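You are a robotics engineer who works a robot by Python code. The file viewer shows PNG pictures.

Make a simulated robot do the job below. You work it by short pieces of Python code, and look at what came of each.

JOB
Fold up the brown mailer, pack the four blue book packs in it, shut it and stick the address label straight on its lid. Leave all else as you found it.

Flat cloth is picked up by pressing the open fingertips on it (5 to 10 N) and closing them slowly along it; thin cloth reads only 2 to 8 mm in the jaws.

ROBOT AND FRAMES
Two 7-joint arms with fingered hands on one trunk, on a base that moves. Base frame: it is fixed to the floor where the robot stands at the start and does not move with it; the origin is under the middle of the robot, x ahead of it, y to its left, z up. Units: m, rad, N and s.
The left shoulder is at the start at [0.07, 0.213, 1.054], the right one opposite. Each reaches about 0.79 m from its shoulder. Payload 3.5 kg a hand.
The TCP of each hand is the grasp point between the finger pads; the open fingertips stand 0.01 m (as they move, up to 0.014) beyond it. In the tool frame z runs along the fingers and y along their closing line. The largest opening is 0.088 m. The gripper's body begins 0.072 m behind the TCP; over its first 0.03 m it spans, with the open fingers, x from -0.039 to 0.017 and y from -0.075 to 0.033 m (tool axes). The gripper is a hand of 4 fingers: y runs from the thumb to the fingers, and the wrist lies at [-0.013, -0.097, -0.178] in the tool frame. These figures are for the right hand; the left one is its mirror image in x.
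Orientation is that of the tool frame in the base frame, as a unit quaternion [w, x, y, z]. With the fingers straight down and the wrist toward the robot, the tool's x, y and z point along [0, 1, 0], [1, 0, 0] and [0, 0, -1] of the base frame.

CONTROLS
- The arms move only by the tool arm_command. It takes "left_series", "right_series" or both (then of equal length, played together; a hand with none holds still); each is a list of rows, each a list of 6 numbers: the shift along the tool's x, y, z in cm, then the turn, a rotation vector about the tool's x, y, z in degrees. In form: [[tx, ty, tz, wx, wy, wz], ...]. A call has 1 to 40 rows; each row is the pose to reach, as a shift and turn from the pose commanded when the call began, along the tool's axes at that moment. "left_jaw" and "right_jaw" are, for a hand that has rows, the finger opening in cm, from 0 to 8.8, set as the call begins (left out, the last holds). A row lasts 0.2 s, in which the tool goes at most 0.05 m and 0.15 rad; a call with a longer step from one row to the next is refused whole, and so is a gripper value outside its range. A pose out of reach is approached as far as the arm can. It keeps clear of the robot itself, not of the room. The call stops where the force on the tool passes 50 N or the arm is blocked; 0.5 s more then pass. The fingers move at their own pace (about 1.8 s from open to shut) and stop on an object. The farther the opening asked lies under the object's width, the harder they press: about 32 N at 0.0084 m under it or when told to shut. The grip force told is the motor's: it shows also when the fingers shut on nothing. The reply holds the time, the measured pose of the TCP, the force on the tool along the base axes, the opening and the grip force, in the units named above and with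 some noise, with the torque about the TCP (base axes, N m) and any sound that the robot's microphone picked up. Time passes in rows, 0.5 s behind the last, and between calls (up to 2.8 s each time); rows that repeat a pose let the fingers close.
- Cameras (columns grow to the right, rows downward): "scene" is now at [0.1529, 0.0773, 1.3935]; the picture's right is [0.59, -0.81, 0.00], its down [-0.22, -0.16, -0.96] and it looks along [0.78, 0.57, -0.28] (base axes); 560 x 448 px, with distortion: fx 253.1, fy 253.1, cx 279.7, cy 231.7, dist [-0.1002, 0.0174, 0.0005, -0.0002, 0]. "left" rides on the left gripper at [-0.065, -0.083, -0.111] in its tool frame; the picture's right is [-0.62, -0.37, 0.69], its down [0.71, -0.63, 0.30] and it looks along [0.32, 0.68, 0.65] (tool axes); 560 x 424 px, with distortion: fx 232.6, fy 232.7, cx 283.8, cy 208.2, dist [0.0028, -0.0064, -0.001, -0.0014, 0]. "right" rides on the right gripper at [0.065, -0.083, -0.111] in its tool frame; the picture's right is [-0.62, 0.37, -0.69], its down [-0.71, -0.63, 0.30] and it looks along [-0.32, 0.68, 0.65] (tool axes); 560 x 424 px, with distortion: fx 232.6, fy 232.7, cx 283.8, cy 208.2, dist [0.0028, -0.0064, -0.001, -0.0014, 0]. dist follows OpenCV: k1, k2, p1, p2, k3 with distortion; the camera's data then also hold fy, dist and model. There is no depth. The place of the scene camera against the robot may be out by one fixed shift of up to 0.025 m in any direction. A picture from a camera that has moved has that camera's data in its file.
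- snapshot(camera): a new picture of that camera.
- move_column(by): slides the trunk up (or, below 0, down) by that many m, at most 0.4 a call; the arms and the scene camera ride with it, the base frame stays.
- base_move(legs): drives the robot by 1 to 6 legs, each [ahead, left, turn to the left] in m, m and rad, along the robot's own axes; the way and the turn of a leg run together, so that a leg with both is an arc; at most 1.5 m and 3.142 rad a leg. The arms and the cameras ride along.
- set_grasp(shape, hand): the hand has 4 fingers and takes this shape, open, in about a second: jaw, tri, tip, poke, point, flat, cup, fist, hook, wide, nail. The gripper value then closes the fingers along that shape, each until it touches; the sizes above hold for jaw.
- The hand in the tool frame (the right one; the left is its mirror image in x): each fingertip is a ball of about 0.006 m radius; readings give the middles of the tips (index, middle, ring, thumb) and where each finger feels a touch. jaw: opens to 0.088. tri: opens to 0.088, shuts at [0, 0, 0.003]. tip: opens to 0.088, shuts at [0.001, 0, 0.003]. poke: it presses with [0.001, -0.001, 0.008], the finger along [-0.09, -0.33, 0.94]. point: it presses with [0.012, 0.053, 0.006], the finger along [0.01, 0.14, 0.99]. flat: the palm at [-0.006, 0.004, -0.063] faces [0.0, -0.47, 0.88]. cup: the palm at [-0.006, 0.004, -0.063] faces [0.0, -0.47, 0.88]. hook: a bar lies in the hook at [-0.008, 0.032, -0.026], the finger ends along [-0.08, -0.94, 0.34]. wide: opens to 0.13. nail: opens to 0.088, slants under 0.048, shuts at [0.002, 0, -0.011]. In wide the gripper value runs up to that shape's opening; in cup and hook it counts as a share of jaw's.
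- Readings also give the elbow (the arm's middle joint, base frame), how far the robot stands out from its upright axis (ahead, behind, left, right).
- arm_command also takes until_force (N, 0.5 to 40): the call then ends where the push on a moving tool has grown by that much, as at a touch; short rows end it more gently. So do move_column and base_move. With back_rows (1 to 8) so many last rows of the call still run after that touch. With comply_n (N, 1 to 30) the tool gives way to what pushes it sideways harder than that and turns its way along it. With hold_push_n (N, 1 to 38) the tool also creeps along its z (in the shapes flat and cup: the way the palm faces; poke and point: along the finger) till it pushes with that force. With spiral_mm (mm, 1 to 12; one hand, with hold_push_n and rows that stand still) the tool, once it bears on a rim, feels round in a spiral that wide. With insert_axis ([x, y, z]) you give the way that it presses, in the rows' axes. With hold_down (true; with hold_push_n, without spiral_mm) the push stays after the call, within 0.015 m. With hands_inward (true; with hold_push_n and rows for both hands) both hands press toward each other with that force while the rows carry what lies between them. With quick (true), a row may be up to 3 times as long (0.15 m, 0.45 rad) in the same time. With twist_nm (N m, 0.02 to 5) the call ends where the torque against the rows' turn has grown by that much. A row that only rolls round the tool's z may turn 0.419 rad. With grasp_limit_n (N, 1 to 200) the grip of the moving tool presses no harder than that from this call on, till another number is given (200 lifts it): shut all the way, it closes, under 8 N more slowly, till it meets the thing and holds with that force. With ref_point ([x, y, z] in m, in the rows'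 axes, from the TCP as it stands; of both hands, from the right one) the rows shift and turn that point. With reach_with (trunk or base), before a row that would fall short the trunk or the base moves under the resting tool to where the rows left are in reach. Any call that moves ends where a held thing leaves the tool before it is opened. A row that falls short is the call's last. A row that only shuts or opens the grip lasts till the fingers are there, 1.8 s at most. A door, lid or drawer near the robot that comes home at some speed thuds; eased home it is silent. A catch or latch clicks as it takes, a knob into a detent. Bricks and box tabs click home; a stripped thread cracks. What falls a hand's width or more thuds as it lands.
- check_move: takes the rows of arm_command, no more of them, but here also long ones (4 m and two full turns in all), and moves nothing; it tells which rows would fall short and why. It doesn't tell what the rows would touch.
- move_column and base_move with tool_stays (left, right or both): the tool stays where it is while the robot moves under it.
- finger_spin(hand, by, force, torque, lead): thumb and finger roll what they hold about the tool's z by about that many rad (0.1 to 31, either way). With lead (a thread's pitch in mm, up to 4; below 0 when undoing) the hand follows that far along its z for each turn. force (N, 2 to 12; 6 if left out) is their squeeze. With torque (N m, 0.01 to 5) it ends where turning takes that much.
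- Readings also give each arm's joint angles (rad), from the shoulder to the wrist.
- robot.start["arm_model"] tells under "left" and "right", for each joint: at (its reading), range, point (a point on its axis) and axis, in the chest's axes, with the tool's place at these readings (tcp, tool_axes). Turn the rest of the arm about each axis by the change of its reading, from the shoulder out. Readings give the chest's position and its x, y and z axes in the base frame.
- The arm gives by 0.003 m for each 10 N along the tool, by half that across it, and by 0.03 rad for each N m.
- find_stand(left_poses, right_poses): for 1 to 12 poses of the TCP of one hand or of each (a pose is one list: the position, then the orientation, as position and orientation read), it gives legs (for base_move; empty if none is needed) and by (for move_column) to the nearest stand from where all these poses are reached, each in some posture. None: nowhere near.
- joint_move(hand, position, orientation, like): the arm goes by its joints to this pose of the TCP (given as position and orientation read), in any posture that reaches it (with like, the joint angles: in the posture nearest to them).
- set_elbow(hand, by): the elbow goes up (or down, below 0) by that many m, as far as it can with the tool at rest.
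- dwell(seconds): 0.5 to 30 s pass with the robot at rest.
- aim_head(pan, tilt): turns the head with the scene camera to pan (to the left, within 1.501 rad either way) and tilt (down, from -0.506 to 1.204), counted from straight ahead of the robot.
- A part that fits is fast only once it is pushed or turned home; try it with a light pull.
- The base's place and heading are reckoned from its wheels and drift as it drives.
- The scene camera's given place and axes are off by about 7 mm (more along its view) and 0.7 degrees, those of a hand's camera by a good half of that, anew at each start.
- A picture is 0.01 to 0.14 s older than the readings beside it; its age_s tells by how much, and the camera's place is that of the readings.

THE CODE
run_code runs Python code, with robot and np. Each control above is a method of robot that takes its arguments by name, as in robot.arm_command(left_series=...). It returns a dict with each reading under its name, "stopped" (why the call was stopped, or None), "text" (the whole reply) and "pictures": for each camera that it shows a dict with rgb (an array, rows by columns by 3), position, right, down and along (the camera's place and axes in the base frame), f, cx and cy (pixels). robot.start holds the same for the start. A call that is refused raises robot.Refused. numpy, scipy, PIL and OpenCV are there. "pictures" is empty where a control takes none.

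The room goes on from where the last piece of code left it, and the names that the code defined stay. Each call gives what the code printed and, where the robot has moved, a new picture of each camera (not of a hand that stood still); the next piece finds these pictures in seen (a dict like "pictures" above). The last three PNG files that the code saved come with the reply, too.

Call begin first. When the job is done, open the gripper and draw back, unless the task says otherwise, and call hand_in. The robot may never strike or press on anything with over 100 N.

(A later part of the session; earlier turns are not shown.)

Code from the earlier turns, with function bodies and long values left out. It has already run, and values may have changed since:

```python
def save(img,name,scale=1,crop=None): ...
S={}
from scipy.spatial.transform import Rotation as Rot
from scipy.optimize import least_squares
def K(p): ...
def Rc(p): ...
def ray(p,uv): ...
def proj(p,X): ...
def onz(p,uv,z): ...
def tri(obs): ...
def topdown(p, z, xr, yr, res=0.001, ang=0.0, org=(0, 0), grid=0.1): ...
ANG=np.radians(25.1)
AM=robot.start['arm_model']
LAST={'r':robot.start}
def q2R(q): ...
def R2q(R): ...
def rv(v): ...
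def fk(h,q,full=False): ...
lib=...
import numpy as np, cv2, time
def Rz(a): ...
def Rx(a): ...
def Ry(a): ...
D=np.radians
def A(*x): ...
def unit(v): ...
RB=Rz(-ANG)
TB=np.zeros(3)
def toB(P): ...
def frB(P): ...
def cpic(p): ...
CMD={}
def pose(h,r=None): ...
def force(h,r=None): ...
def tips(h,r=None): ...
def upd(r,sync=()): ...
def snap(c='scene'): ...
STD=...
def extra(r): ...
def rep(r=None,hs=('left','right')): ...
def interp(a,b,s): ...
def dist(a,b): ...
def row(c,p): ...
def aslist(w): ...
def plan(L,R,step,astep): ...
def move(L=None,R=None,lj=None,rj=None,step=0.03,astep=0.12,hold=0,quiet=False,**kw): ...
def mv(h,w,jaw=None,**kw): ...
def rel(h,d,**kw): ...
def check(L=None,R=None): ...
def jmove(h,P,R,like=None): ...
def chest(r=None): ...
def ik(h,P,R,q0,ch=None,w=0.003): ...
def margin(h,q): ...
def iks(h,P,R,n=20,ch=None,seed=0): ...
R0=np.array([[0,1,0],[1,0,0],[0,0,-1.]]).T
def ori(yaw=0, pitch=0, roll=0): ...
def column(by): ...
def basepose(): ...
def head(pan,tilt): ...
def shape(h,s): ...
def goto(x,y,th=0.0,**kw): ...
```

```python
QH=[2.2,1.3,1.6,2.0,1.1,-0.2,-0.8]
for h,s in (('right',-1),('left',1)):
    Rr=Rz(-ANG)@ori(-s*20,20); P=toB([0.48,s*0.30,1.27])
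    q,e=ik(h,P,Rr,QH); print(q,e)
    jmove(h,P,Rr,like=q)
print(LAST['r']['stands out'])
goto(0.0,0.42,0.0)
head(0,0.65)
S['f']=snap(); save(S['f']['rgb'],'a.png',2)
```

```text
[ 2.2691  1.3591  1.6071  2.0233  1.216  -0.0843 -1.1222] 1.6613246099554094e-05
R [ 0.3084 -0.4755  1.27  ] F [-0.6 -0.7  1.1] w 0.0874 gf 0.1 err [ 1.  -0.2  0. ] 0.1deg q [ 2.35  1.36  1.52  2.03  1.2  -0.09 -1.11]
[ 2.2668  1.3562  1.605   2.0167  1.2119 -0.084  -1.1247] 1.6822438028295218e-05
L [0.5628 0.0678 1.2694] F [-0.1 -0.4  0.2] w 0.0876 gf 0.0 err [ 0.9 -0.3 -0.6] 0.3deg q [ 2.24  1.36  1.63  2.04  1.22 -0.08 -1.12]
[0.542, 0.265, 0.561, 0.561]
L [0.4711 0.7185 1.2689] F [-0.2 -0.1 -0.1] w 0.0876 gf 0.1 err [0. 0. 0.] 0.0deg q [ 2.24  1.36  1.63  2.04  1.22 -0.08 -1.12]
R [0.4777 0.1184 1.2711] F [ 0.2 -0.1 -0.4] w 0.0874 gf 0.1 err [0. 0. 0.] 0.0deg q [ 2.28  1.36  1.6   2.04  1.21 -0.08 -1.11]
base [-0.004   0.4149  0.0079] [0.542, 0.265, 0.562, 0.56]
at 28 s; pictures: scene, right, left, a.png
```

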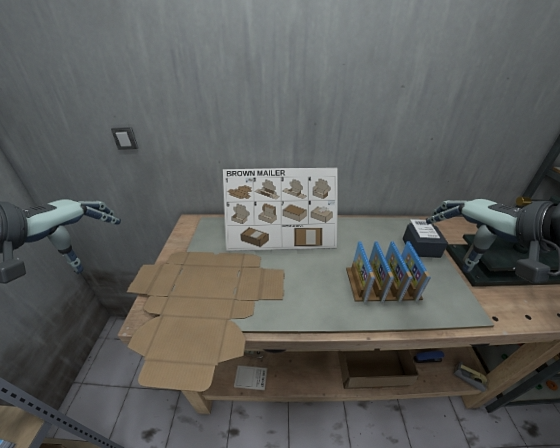

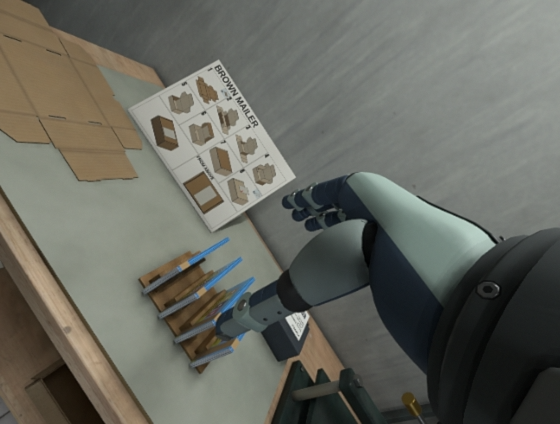

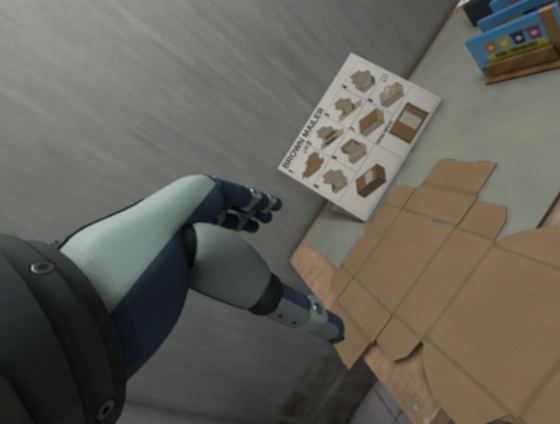

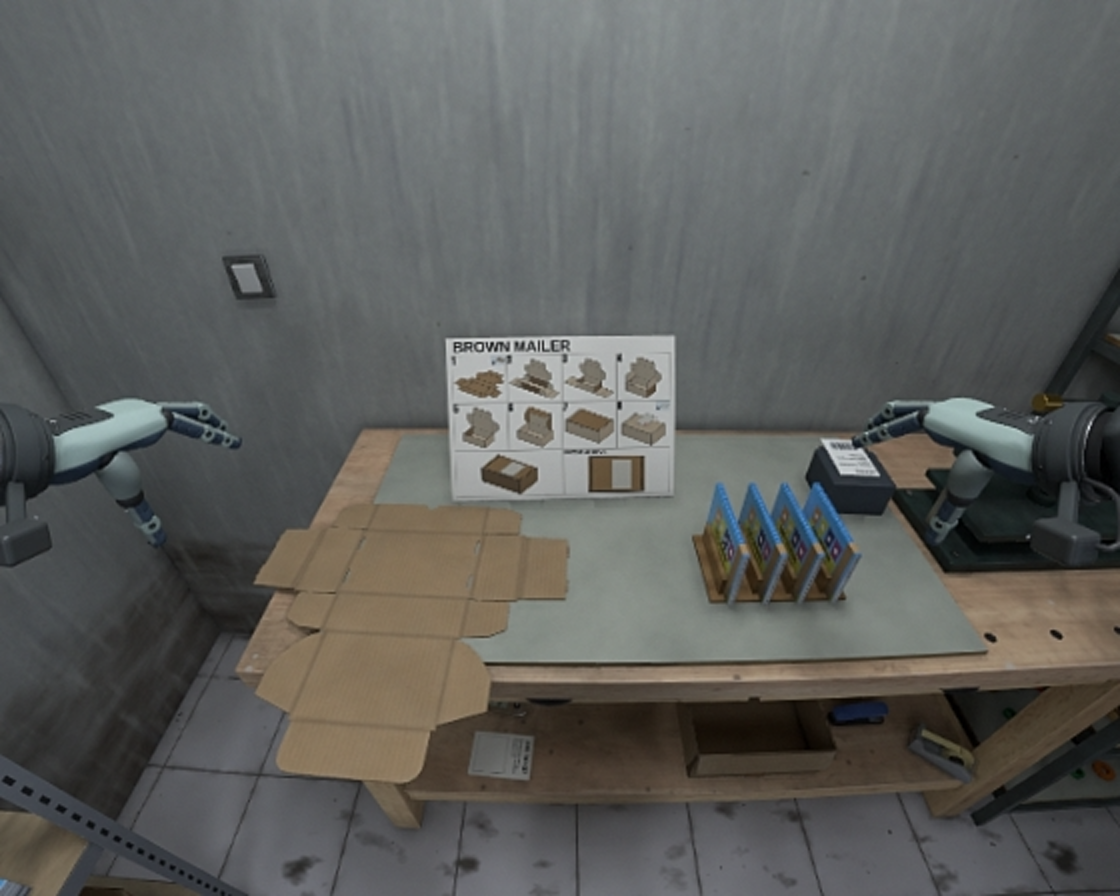

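```python
S['fl']=snap('left'); S['fr']=snap('right')
print('card TL',tri([(S['f'],(223,168.5)),(S['fl'],(278,168)),(S['fr'],(221,60))]))
print('card TR',tri([(S['f'],(337.5,167.5)),(S['fl'],(352,54)),(S['fr'],(296,179))]))
print('card BL',tri([(S['f'],(226,250)),(S['fl'],(367,221)),(S['fr'],(128,109))]))
print('card BR',tri([(S['f'],(337,248)),(S['fl'],(441,100)),(S['fr'],(213,232))]))
save(topdown(S['f'],0.93,(0.33,0.95),(0.3,1.0),0.0007,grid=0.05),'a.png')
save(topdown(S['fl'],0.93,(0.33,0.95),(0.3,1.0),0.0007,grid=0.05),'b.png')
```

```text
card TL (array([1.0319, 0.6225, 1.1589]), [array([3.7, 4.6]), array([-4.8,  0.7]), array([ 0.9, -2.3])])
card TR (array([1.0534, 0.197 , 1.1516]), [array([2.3, 5.7]), array([-4.4,  0.7]), array([ 2.2, -2.5])])
card BL (array([0.8682, 0.6145, 0.9024]), [array([3.4, 4. ]), array([-4.5,  0.4]), array([ 0.6, -3.1])])
card BR (array([0.8956, 0.1948, 0.8945]), [array([1.3, 3.7]), array([-3.5, -0.2]), array([ 1.2, -1.8])])
at 28 s; pictures: a.png, b.png
```

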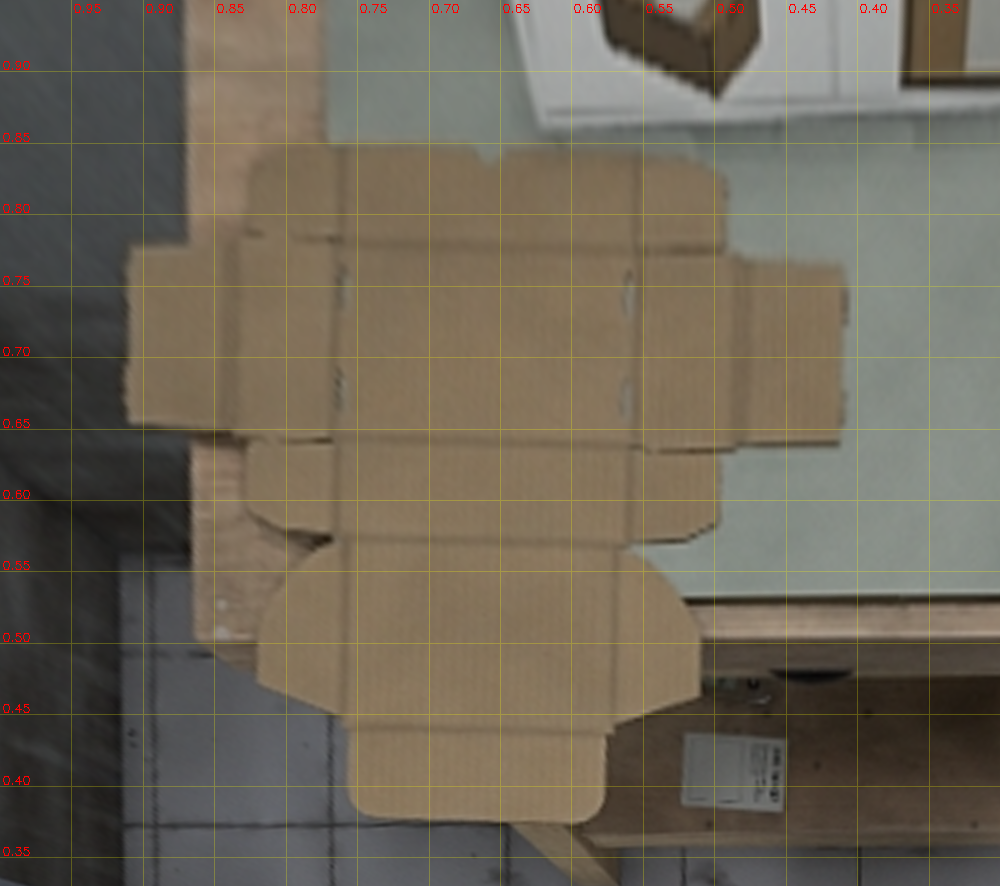

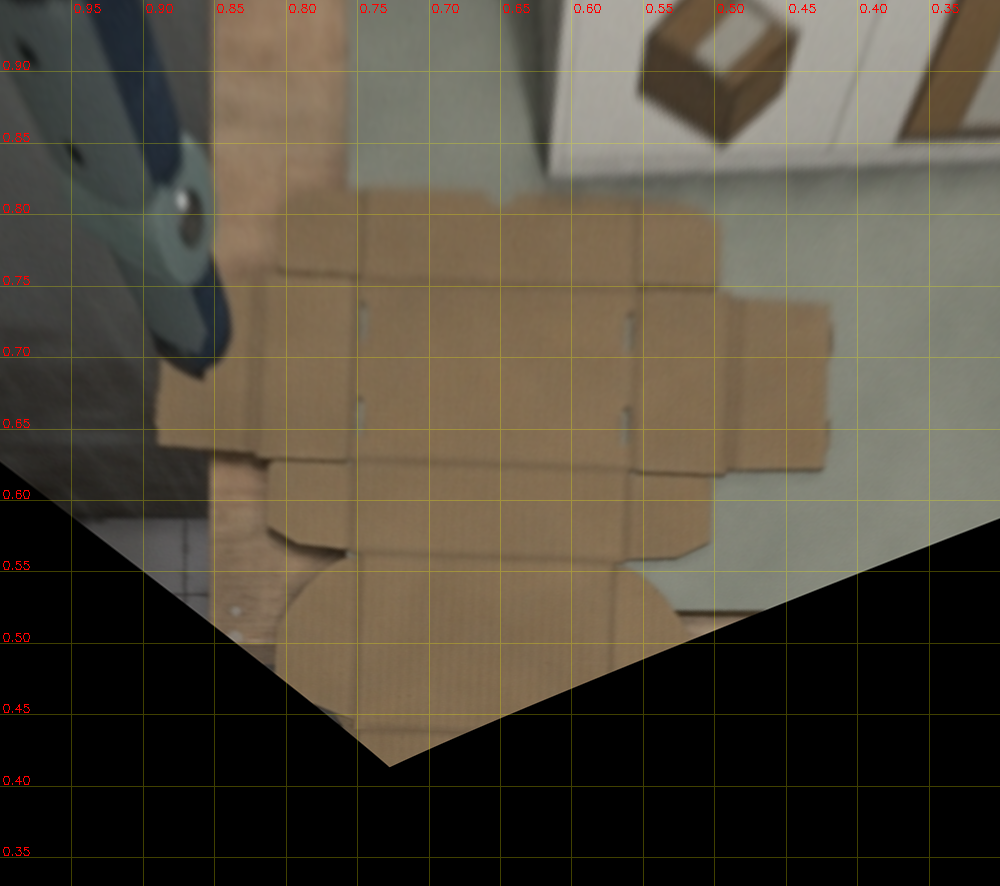

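```python
def camtool(h):
    p=snap(h); P,R=pose(h); return R.T@(p['position']-P), R.T@Rc(p)
CT={h:camtool(h) for h in ('left','right')}; print(CT)
def camof(h,P,R,tmpl=None):
    p=dict(S['fl'] if h=='left' else S['fr']); p['position']=P+R@CT[h][0]; M=R@CT[h][1]
    p['right'],p['down'],p['along']=M.T; return p
def align(a,b):
    a=unit(a);b=unit(b);v=np.cross(a,b);s=np.linalg.norm(v)
    return np.eye(3) if s<1e-9 else rv(v/s*np.arctan2(s,a@b))
def lookposes(h,T,C,px):
    d=unit(np.array(T)-C); dt=CT[h][1]@unit([(px[0]-283.8)/232.6,(px[1]-208.2)/232.7,1]); out=[]
    for a in range(0,360,15):
        R=rv(d*D(a))@align(R0@dt,d)@R0; P=C-R@CT[h][0]
        q,e=ik(h,P,R,LAST['r'][h+'_joint angles'])
        if e<0.002: out.append((np.linalg.norm(q-LAST['r'][h+'_joint angles']),margin(h,q),P,R,q,a))
    out.sort(key=lambda x:x[0]); return out
goto(0.17,0.42,0.0)
nrm=unit([-0.847,0,0.53])
T=A(0.995,0.30,1.085)
for o in lookposes('right',T,T+0.23*nrm,(190,150))[:5]: print(o[0],o[1],o[2],o[3][:,2],o[3][:,1],o[4],'clear',(o[2]-T)@nrm)
```

```text
{'left': (array([-0.0669, -0.082 , -0.1114]), array([[-0.6205,  0.7149,  0.3223],
       [-0.3706, -0.6295,  0.6829],
       [ 0.6912,  0.3043,  0.6556]])), 'right': (array([ 0.0656, -0.084 , -0.1111]), array([[-0.619 , -0.7156, -0.3236],
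       [ 0.3699, -0.6291,  0.6836],
       [-0.6928,  0.3035,  0.6542]]))}
L [0.6464 0.7181 1.2701] F [ 0.2 -0.2  1. ] w 0.0876 gf 0.0 err [0. 0. 0.] 0.0deg q [ 2.25  1.36  1.63  2.04  1.22 -0.08 -1.12]
R [0.6467 0.1203 1.2695] F [ 0.4 -0.5  0. ] w 0.0874 gf 0.1 err [0. 0. 0.] 0.0deg q [ 2.28  1.36  1.6   2.04  1.21 -0.08 -1.11]
base [0.1634 0.4214 0.0039] [0.542, 0.265, 0.561, 0.561]
1.5782122115838844 0.6285619464391463 [0.8985 0.2257 1.115 ] [ 0.3259  0.1011 -0.94  ] [ 0.9182 -0.2707  0.2892] [ 1.741   0.4885  1.4353  1.129   0.8375  0.4669 -0.7424] clear 0.0976681608176027
1.6027595444498632 0.6435962824926869 [0.9092 0.2215 1.132 ] [ 0.3233 -0.0638 -0.9442] [ 0.9421 -0.072   0.3274] [ 1.7975  0.4275  1.3648  1.0435  0.8225  0.4117 -0.9812] clear 0.09766816081760264
1.6210028952223723 0.6199256019300037 [0.8888 0.2349 1.0994] [ 0.351   0.2592 -0.8998] [ 0.8678 -0.451   0.2086] [ 1.6783  0.5334  1.501   1.2068  0.8462  0.5182 -0.4966] clear 0.0976681608176027
1.687542379917226 0.6646100734052042 [0.9201 0.2227 1.1494] [ 0.3434 -0.2244 -0.912 ] [0.938  0.1316 0.3208] [ 1.8457  0.3536  1.2876  0.9551  0.8015  0.3514 -1.2087] clear 0.0976681608176026
1.7265177940881893 0.6173789307750556 [0.8807 0.2485 1.0864] [ 0.397   0.3996 -0.8263] [ 0.7944 -0.6006  0.0913] [ 1.611   0.5603  1.5648  1.2731  0.8487  0.5679 -0.2491] clear 0.09766816081760267
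at 30 s; pictures: scene, right, left
```

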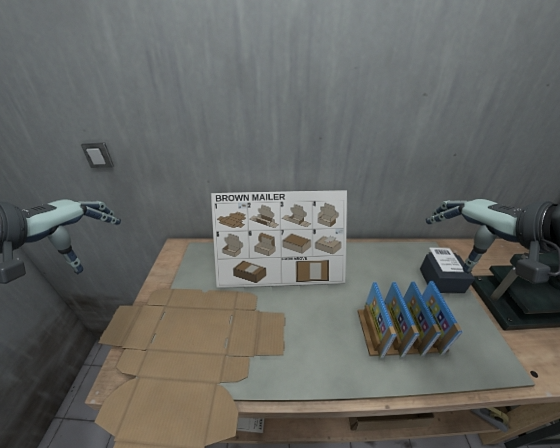

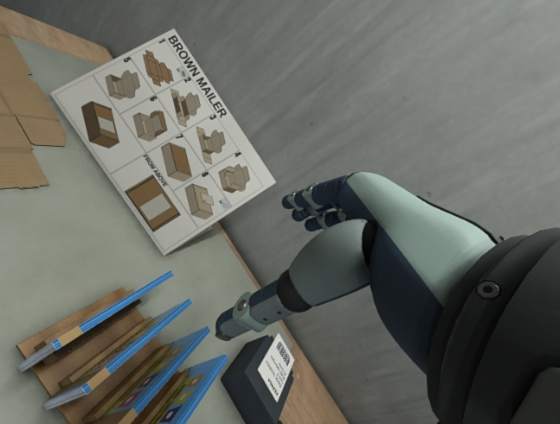

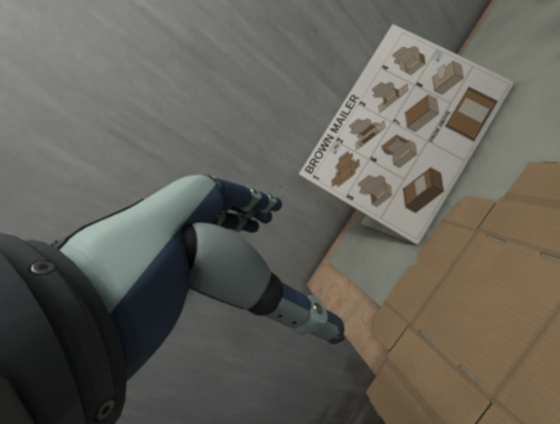

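```python
S['g']=snap();S['gl']=snap('left'); S['gr']=snap('right')
CT={'left':(A(-0.065,-0.083,-0.111),CT['left'][1]),'right':(A(0.065,-0.083,-0.111),CT['right'][1])}
cc=[]
for n,a,b,c,d in (('TL',(278,168),(221,60),(299,175),(174,29)),('TR',(352,54),(296,179),(393,25),(275,182)),('BL',(367,221),(128,109),(418,244),(51,94)),('BR',(441,100),(213,232),(514,83),(164,255))):
    X,e=tri([(S['fl'],a),(S['fr'],b),(S['gl'],c),(S['gr'],d)]); cc.append(X); print(n,X,e)
cc=np.array(cc)
o=lookposes('right',T,T+0.23*nrm,(190,150))[1]
move(R=[(A(0.78,0.2,1.25),o[3]),(o[2],o[3])])
S['cr1']=snap('right'); save(S['cr1']['rgb'],'a.png',2)
```

```text
TL [1.0195 0.6161 1.1521] [array([-0.7,  0.5]), array([-1.8, -0.4]), array([-0.3, -1.9]), array([0.9, 1.4])]
TR [1.0362 0.1969 1.1472] [array([-0.3, -0.4]), array([-0.4, -1.3]), array([0.3, 0.5]), array([0.4, 1.7])]
BL [0.8653 0.6088 0.8951] [array([-1.1,  0.3]), array([-0.6,  0.2]), array([ 0.1, -1.1]), array([-0.8,  0.4])]
BR [0.8859 0.1936 0.8918] [array([ 0.2, -0.6]), array([-1.2, -0. ]), array([-1.3,  0.2]), array([0.4, 0.4])]
R [0.9102 0.2228 1.1325] F [-0.7 -0.6  0.5] w 0.0874 gf 0.0 err [1.9 0.6 0.7] 0.3deg q [ 1.87  0.41  1.2   1.07  0.78  0.33 -0.87]
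   {"right joints allow a turn about the tool's z of": [1.047, -1.222]}
at 33 s; pictures: scene, right, a.png
```

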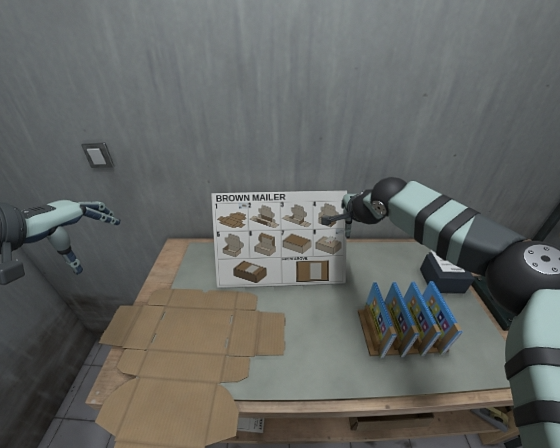

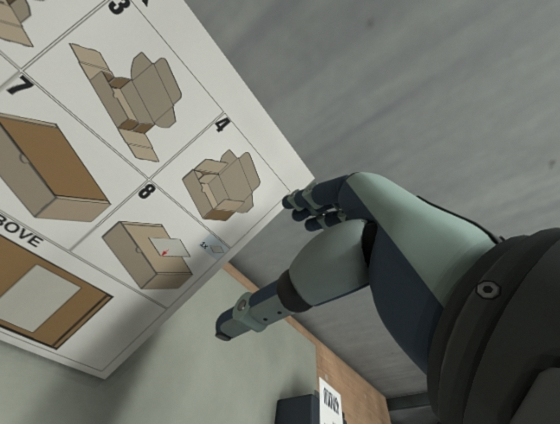

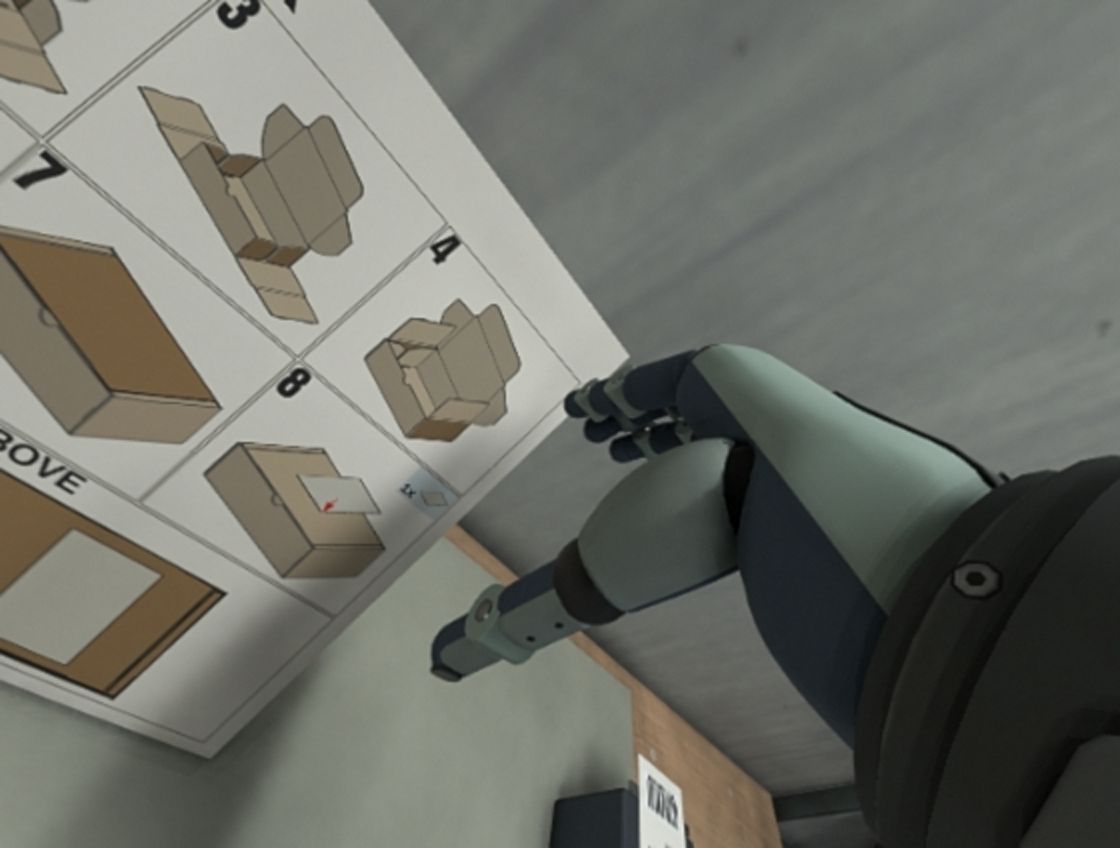

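```python
STD|={h+" joints allow a turn about the tool's z of" for h in ('left','right')}
def planeview(p,O,ex,ey,w,hh,res):
    U,V=np.meshgrid(np.arange(0,w,res),np.arange(0,hh,res))
    X=(O+U[...,None]*ex+V[...,None]*ey).reshape(-1,3)
    uv=np.nan_to_num(proj(p,X),nan=-10).reshape(U.shape+(2,)).astype(np.float32)
    return cv2.remap(p['rgb'],uv[...,0],uv[...,1],cv2.INTER_CUBIC)
def snapn(c,n=4):
    ps=[snap(c) for i in range(n)]; p=dict(ps[-1]); p['rgb']=np.mean([q['rgb'] for q in ps],0).astype(np.uint8)
    for k in ('position','right','down','along'): p[k]=np.mean([q[k] for q in ps],0)
    return p
ex=unit(cc[1]-cc[0]+cc[3]-cc[2]); ey=unit(cc[2]-cc[0]+cc[3]-cc[1])
S['cr1']=snapn('right')
save(planeview(S['cr1'],cc[0]+0.19*ex,ex,ey,0.24,0.31,0.0003),'a.png')
rel('right',-0.17*ex)
S['cr2']=snapn('right')
save(planeview(S['cr2'],cc[0],ex,ey,0.3,0.31,0.0003),'b.png')
rel('right',0.11*ex+0.09*ey+0.02*nrm)
S['cr3']=snapn('right')
save(planeview(S['cr3'],cc[0]+0.1*ey,ex,ey,0.42,0.21,0.0003),'c.png')
```

```text
R [0.9021 0.3917 1.1331] F [ 0.4 -0.2 -0.3] w 0.0874 gf 0.1 err [ 1.4 -0.4 -0.3] 0.3deg q [ 1.82 -0.06  1.26  0.72  0.94  0.37 -0.73]
R [0.8409 0.2805 1.0654] F [-0.1 -0.2  0.6] w 0.0876 gf 0.0 err [-1.8 -0.1 -0.2] 0.2deg q [ 1.81  0.44  1.2   1.46  0.87  0.64 -0.6 ]
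at 36 s; pictures: scene, right, a.png, b.png, c.png
```

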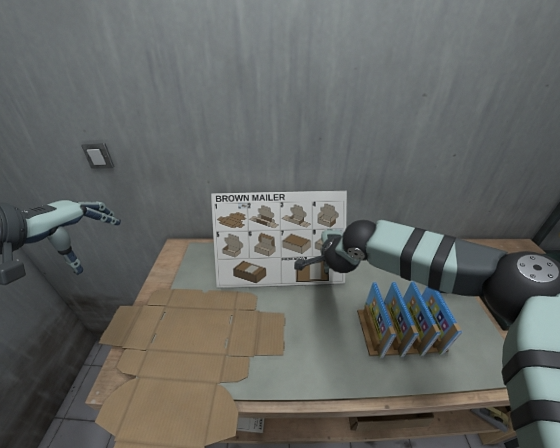

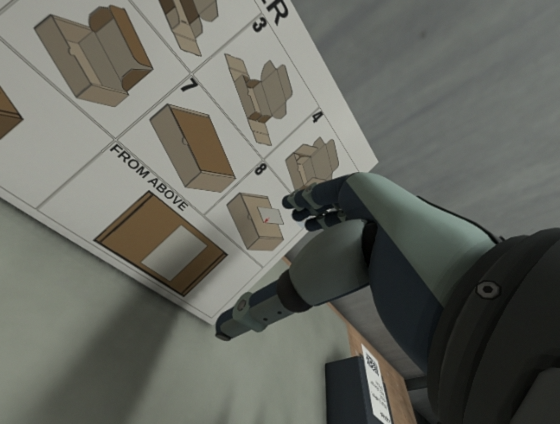

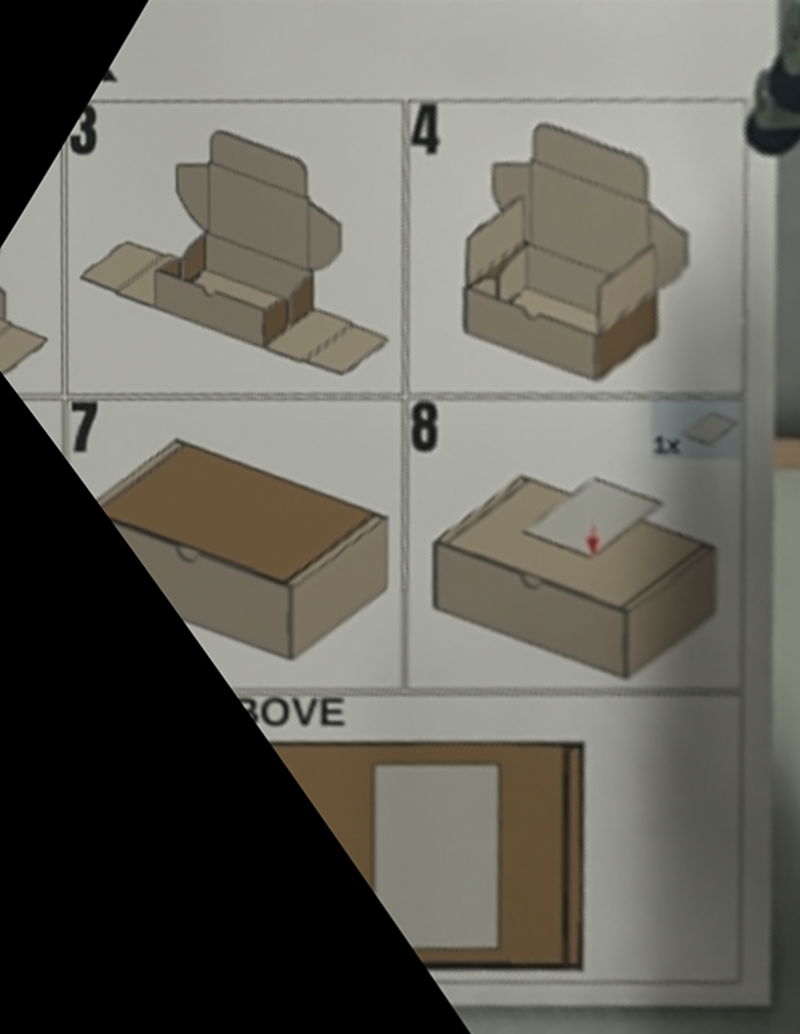

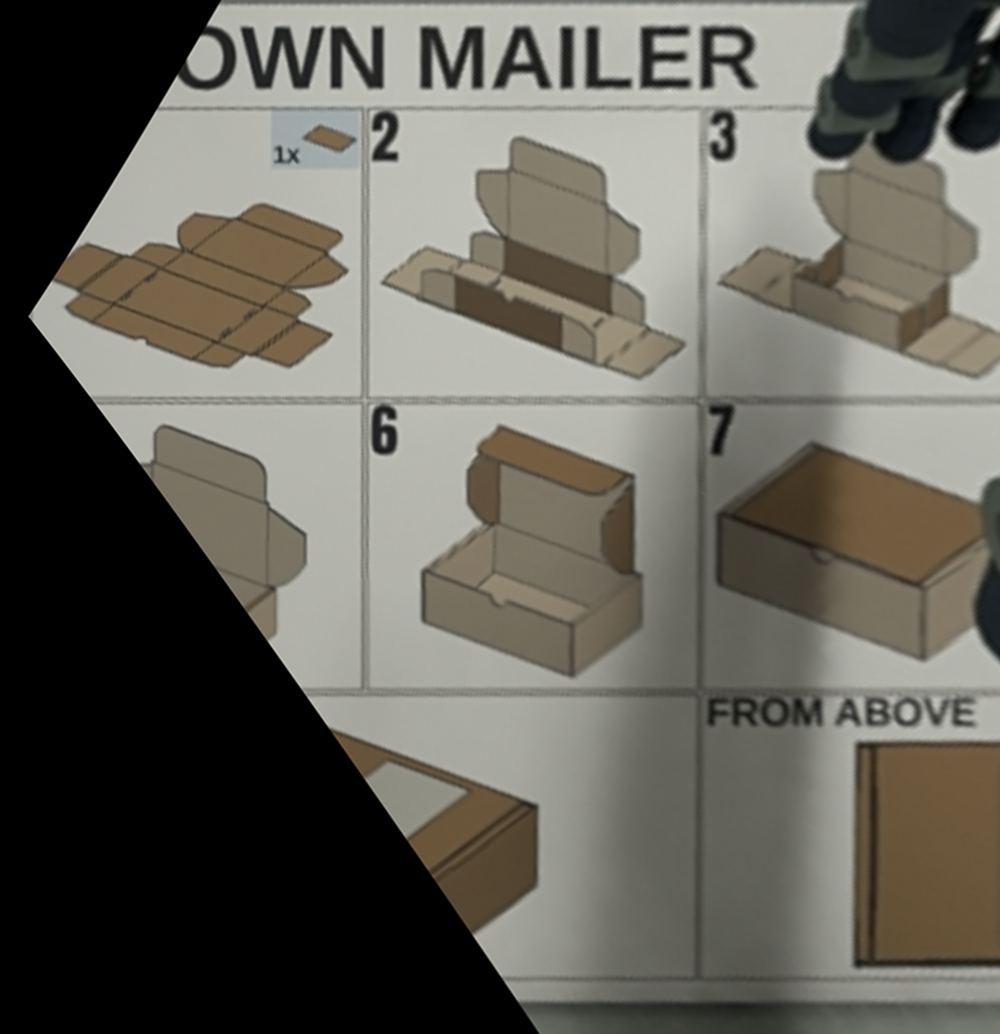

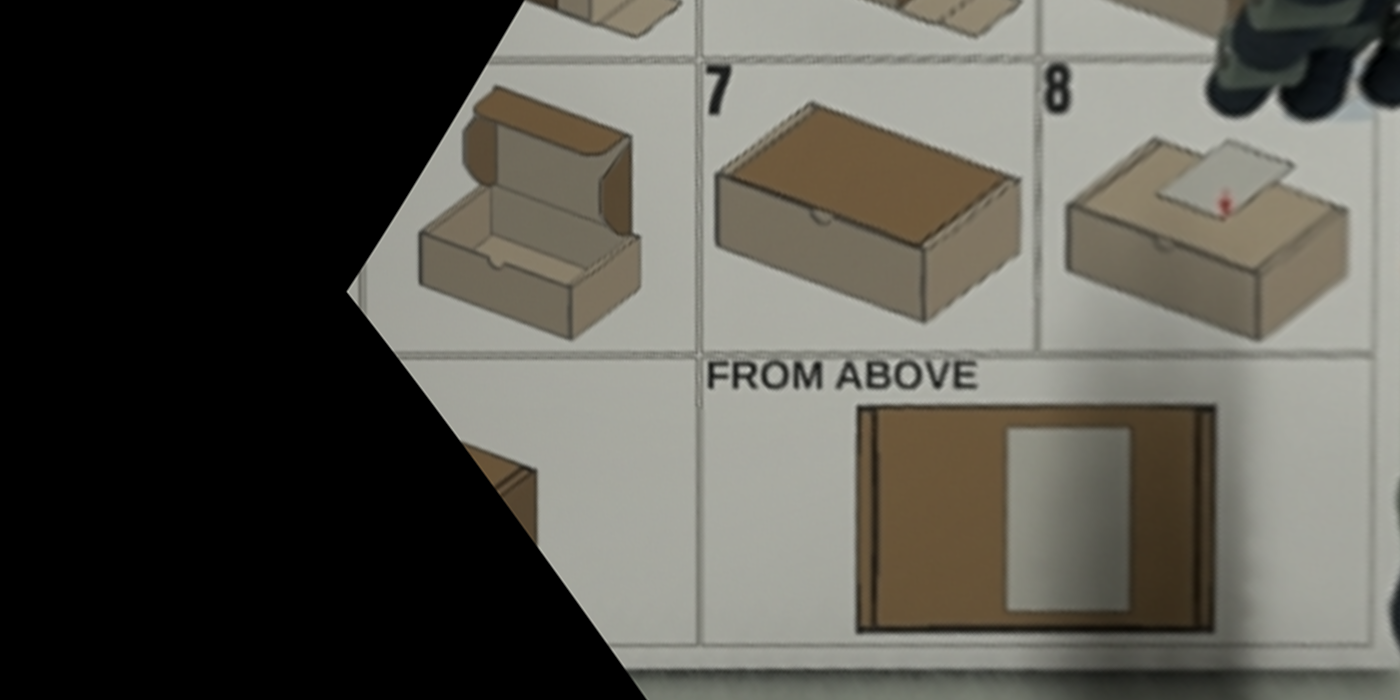

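```python
CAL=[('scene',S['g']),('left',S['gl']),('right',S['gr']),('right',S['cr1']),('right',S['cr2']),('right',S['cr3'])]
rel('right',A(-0.08,0,0.13))
HOME={'left':(A(0.65,0.72,1.27),ori(-20,20)),'right':(A(0.65,0.12,1.27),ori(20,20))}
for i,(P,Rr) in enumerate([(A(0.78,0.27,1.22),ori(50,15,0)),(A(0.76,0.25,1.2),ori(-25,10,10)),(A(0.80,-0.10,1.2),ori(0,0,0)),(A(0.88,-0.16,1.16),ori(0,15,0))]):
    move(R=(P,Rr)); S['r%d'%i]=snapn('right'); CAL.append(('right',S['r%d'%i]))
save(S['r2']['rgb'],'a.png',2); save(S['r3']['rgb'],'b.png',2)
move(R=HOME['right'])
for i,(P,Rr) in enumerate([(A(0.80,0.62,1.2),ori(0,20,0)),(A(0.78,0.55,1.2),ori(-50,15,0)),(A(0.76,0.58,1.15),ori(25,10,-10)),(A(0.86,0.58,1.15),ori(0,20,0)),(A(0.72,0.80,1.12),ori(0,-10,0))]):
    move(L=(P,Rr)); S['l%d'%i]=snapn('left'); CAL.append(('left',S['l%d'%i]))
save(S['l3']['rgb'],'c.png',2)
```

```text
R [0.7614 0.2822 1.197 ] F [ 0.4 -0.1 -0.4] w 0.0876 gf 0.1 err [-1.3  1.6  1.4] 0.4deg q [ 2.19  0.5   1.25  1.8   1.25  0.44 -0.26]
R [0.7804 0.2701 1.22  ] F [-0.1  0.6 -0.1] w 0.0876 gf 0.0 err [0.4 0.1 0. ] 0.2deg q [ 2.12  0.74  1.22  1.41  0.68 -0.46 -1.43]
R [0.76   0.2506 1.2004] F [-0.  -0.1  0. ] w 0.0876 gf 0.0 err [-0.   0.6  0.4] 0.2deg q [2.28 0.48 1.14 1.7  1.3  0.22 0.1 ]
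R [ 0.7997 -0.0998  1.2016] F [ 0.3  0.5 -0.4] w 0.0876 gf 0.1 err [-0.3  0.2  1.6] 0.1deg q [ 2.05  0.6   0.46  0.33  0.69 -0.98 -1.26]
OFF TARGET right (np.float64(0.07271553897609213), np.float64(0.18801908660640573))
R [ 0.8259 -0.1204  1.1882] F [-0.4  0.1  0.2] w 0.0876 gf 0.1 err [0. 0. 0.] 0.0deg q [ 1.92  0.64  0.26  0.23  0.05 -1.04 -0.72]
   {'right hand out of reach, approached as far as the arm can': 'row 2 (row 2: the arm is stretched; short by 0.022 m and 0.052 rad)'}
R [0.6475 0.1223 1.2691] F [-0.1  0.8  0.5] w 0.0876 gf 0.1 err [-2.5  2.3 -0.9] 0.4deg q [ 2.95  1.3   0.78  2.07  0.99 -0.13 -1.05]
L [0.7978 0.621  1.2005] F [0.1 0.4 0. ] w 0.0876 gf 0.1 err [-2.2  1.   0.5] 0.3deg q [ 2.02  0.75  1.44  1.69  1.08  0.45 -0.72]
L [0.778  0.5503 1.1998] F [ 1.1  0.6 -0.6] w 0.0876 gf 0.1 err [-2.   0.3 -0.2] 0.4deg q [ 1.95  0.74  1.45  1.43  0.81 -0.33 -1.51]
L [0.7589 0.58   1.1498] F [ 0.2 -0.4 -0.6] w 0.0876 gf 0.1 err [-1.1 -0.  -0.2] 0.2deg q [2.08 0.5  1.28 1.73 1.38 0.4  0.12]
L [0.8589 0.579  1.1499] F [ 1.5 -0.3  0.7] w 0.0876 gf 0.1 err [-1.1 -1.  -0.1] 0.2deg q [ 2.04  0.49  1.07  1.43  0.76  0.36 -0.66]
L [0.7174 0.8031 1.1171] F [-0.6 -0.3 -0.4] w 0.0876 gf 0.1 err [-2.6  3.1 -2.9] 0.2deg q [ 2.25  0.94  0.93  1.43  1.11 -0.19 -1.08]
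at 61 s; pictures: scene, right, left, a.png, b.png, c.png
```

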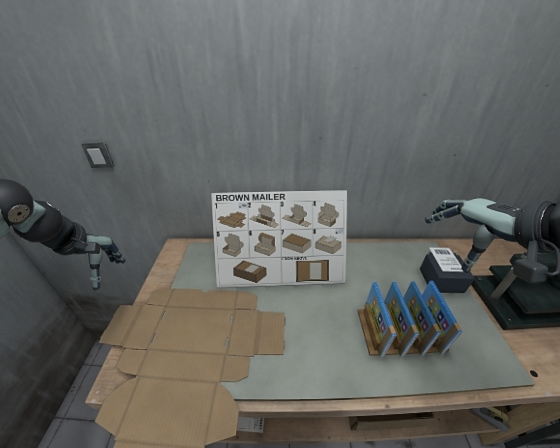

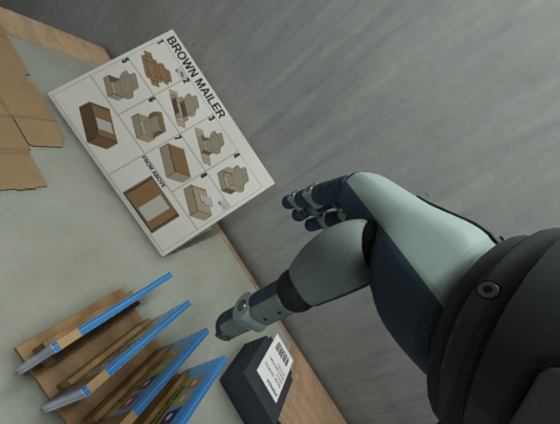

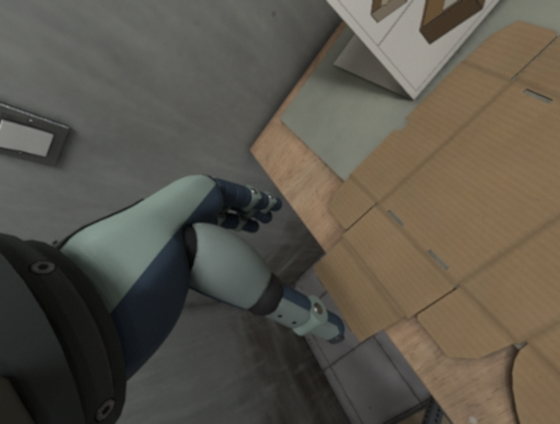

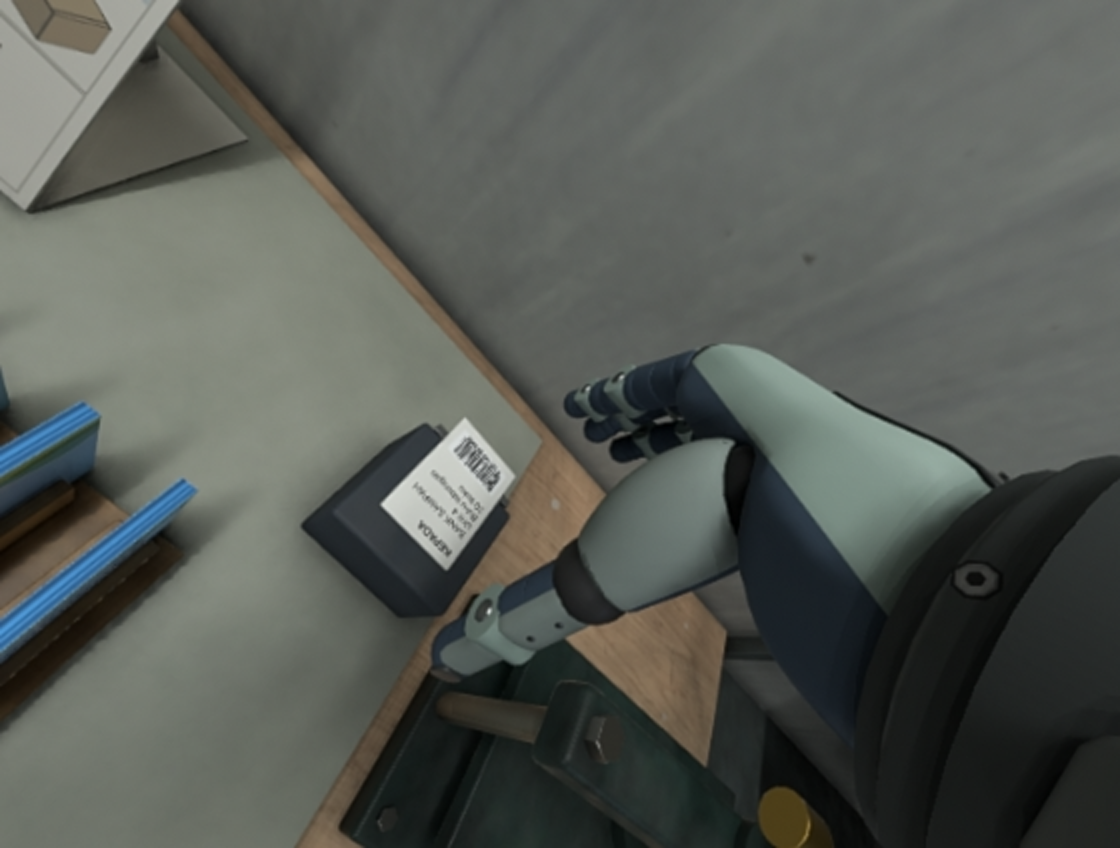

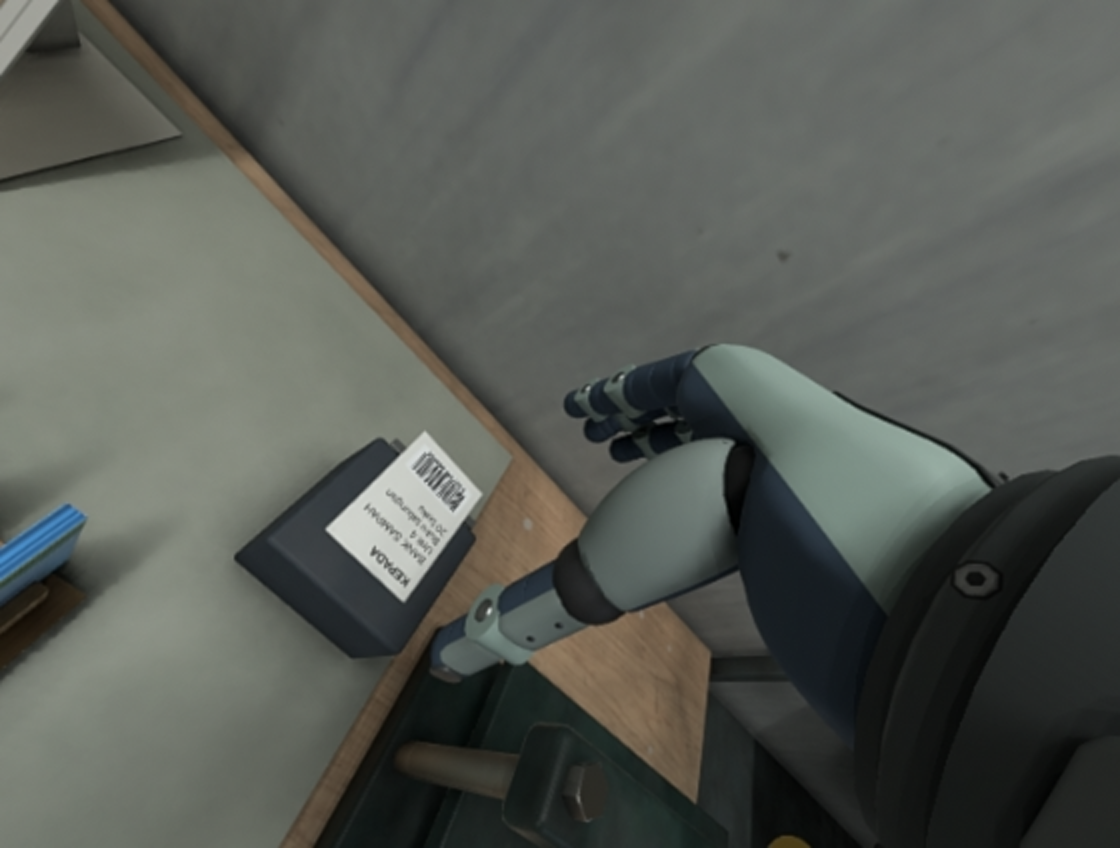

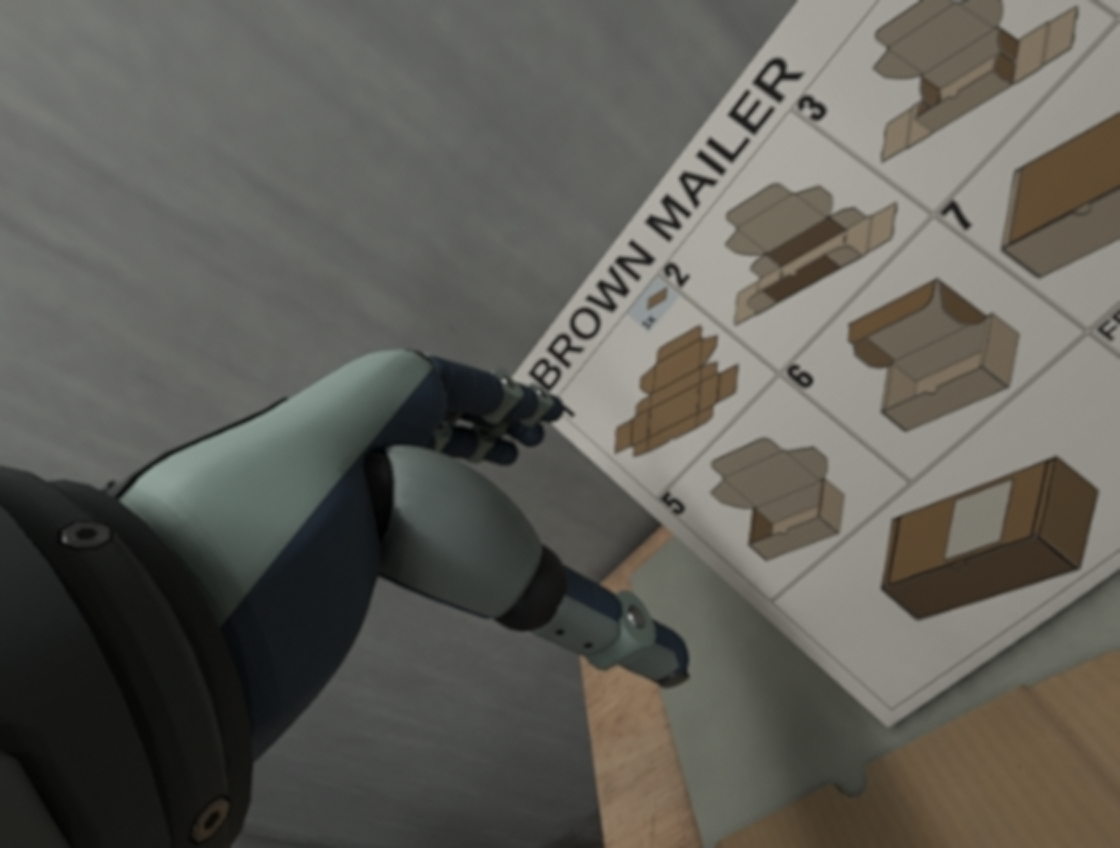

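```python
move(L=HOME['left'])
for pan,tilt in ((0.5,0.9),(-0.5,0.4),(0.4,0.3),(-0.4,0.95),(0,0.9)):
    head(pan,tilt); CAL.append(('scene',snapn('scene')))
res=0.0007; O=cc[0]-0.02*ex-0.02*ey
def pmask(c,p):
    m=np.full(p['rgb'].shape[:2],255,np.uint8)
    if c=='right': cv2.fillPoly(m,[np.array([(275,190),(350,165),(560,220),(560,424),(420,424),(350,310),(215,350),(205,315),(300,240)])],0)
    if c=='left': cv2.fillPoly(m,[np.array([(292,195),(205,165),(0,225),(0,424),(140,424),(200,300),(345,355),(352,320),(270,245)])],0)
    return m
def rect(c,p):
    im=cv2.cvtColor(planeview(p,O,ex,ey,0.46,0.34,res),cv2.COLOR_RGB2GRAY)
    q=dict(p); q['rgb']=pmask(c,p); return im,planeview(q,O,ex,ey,0.46,0.34,res)>250
RS=[rect(c,p) for c,p in CAL]
print([(i,CAL[i][0],round(m.mean(),2)) for i,(im,m) in enumerate(RS)])
save(np.vstack([np.hstack([cv2.resize(RS[i][0]*RS[i][1],None,fx=0.45,fy=0.45) for i in range(j,j+5)]) for j in (0,5,10,15)]),'a.png')
```

```text
L [0.6479 0.7207 1.2703] F [ 0.   0.  -0.3] w 0.0876 gf 0.0 err [-2.1  0.7  0.3] 0.4deg q [ 2.67  1.34  1.12  2.03  1.09 -0.12 -1.1 ]
[(0, 'scene', np.float64(1.0)), (1, 'left', np.float64(1.0)), (2, 'right', np.float64(1.0)), (3, 'right', np.float64(0.42)), (4, 'right', np.float64(0.58)), (5, 'right', np.float64(0.52)), (6, 'right', np.float64(0.78)), (7, 'right', np.float64(0.63)), (8, 'right', np.float64(0.08)), (9, 'right', np.float64(0.02)), (10, 'left', np.float64(0.6)), (11, 'left', np.float64(0.79)), (12, 'left', np.float64(0.54)), (13, 'left', np.float64(0.55)), (14, 'left', np.float64(0.13)), (15, 'scene', np.float64(1.0)), (16, 'scene', np.float64(1.0)), (17, 'scene', np.float64(1.0)), (18, 'scene', np.float64(1.0)), (19, 'scene', np.float64(1.0))]
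at 71 s; pictures: scene, left, a.png
```

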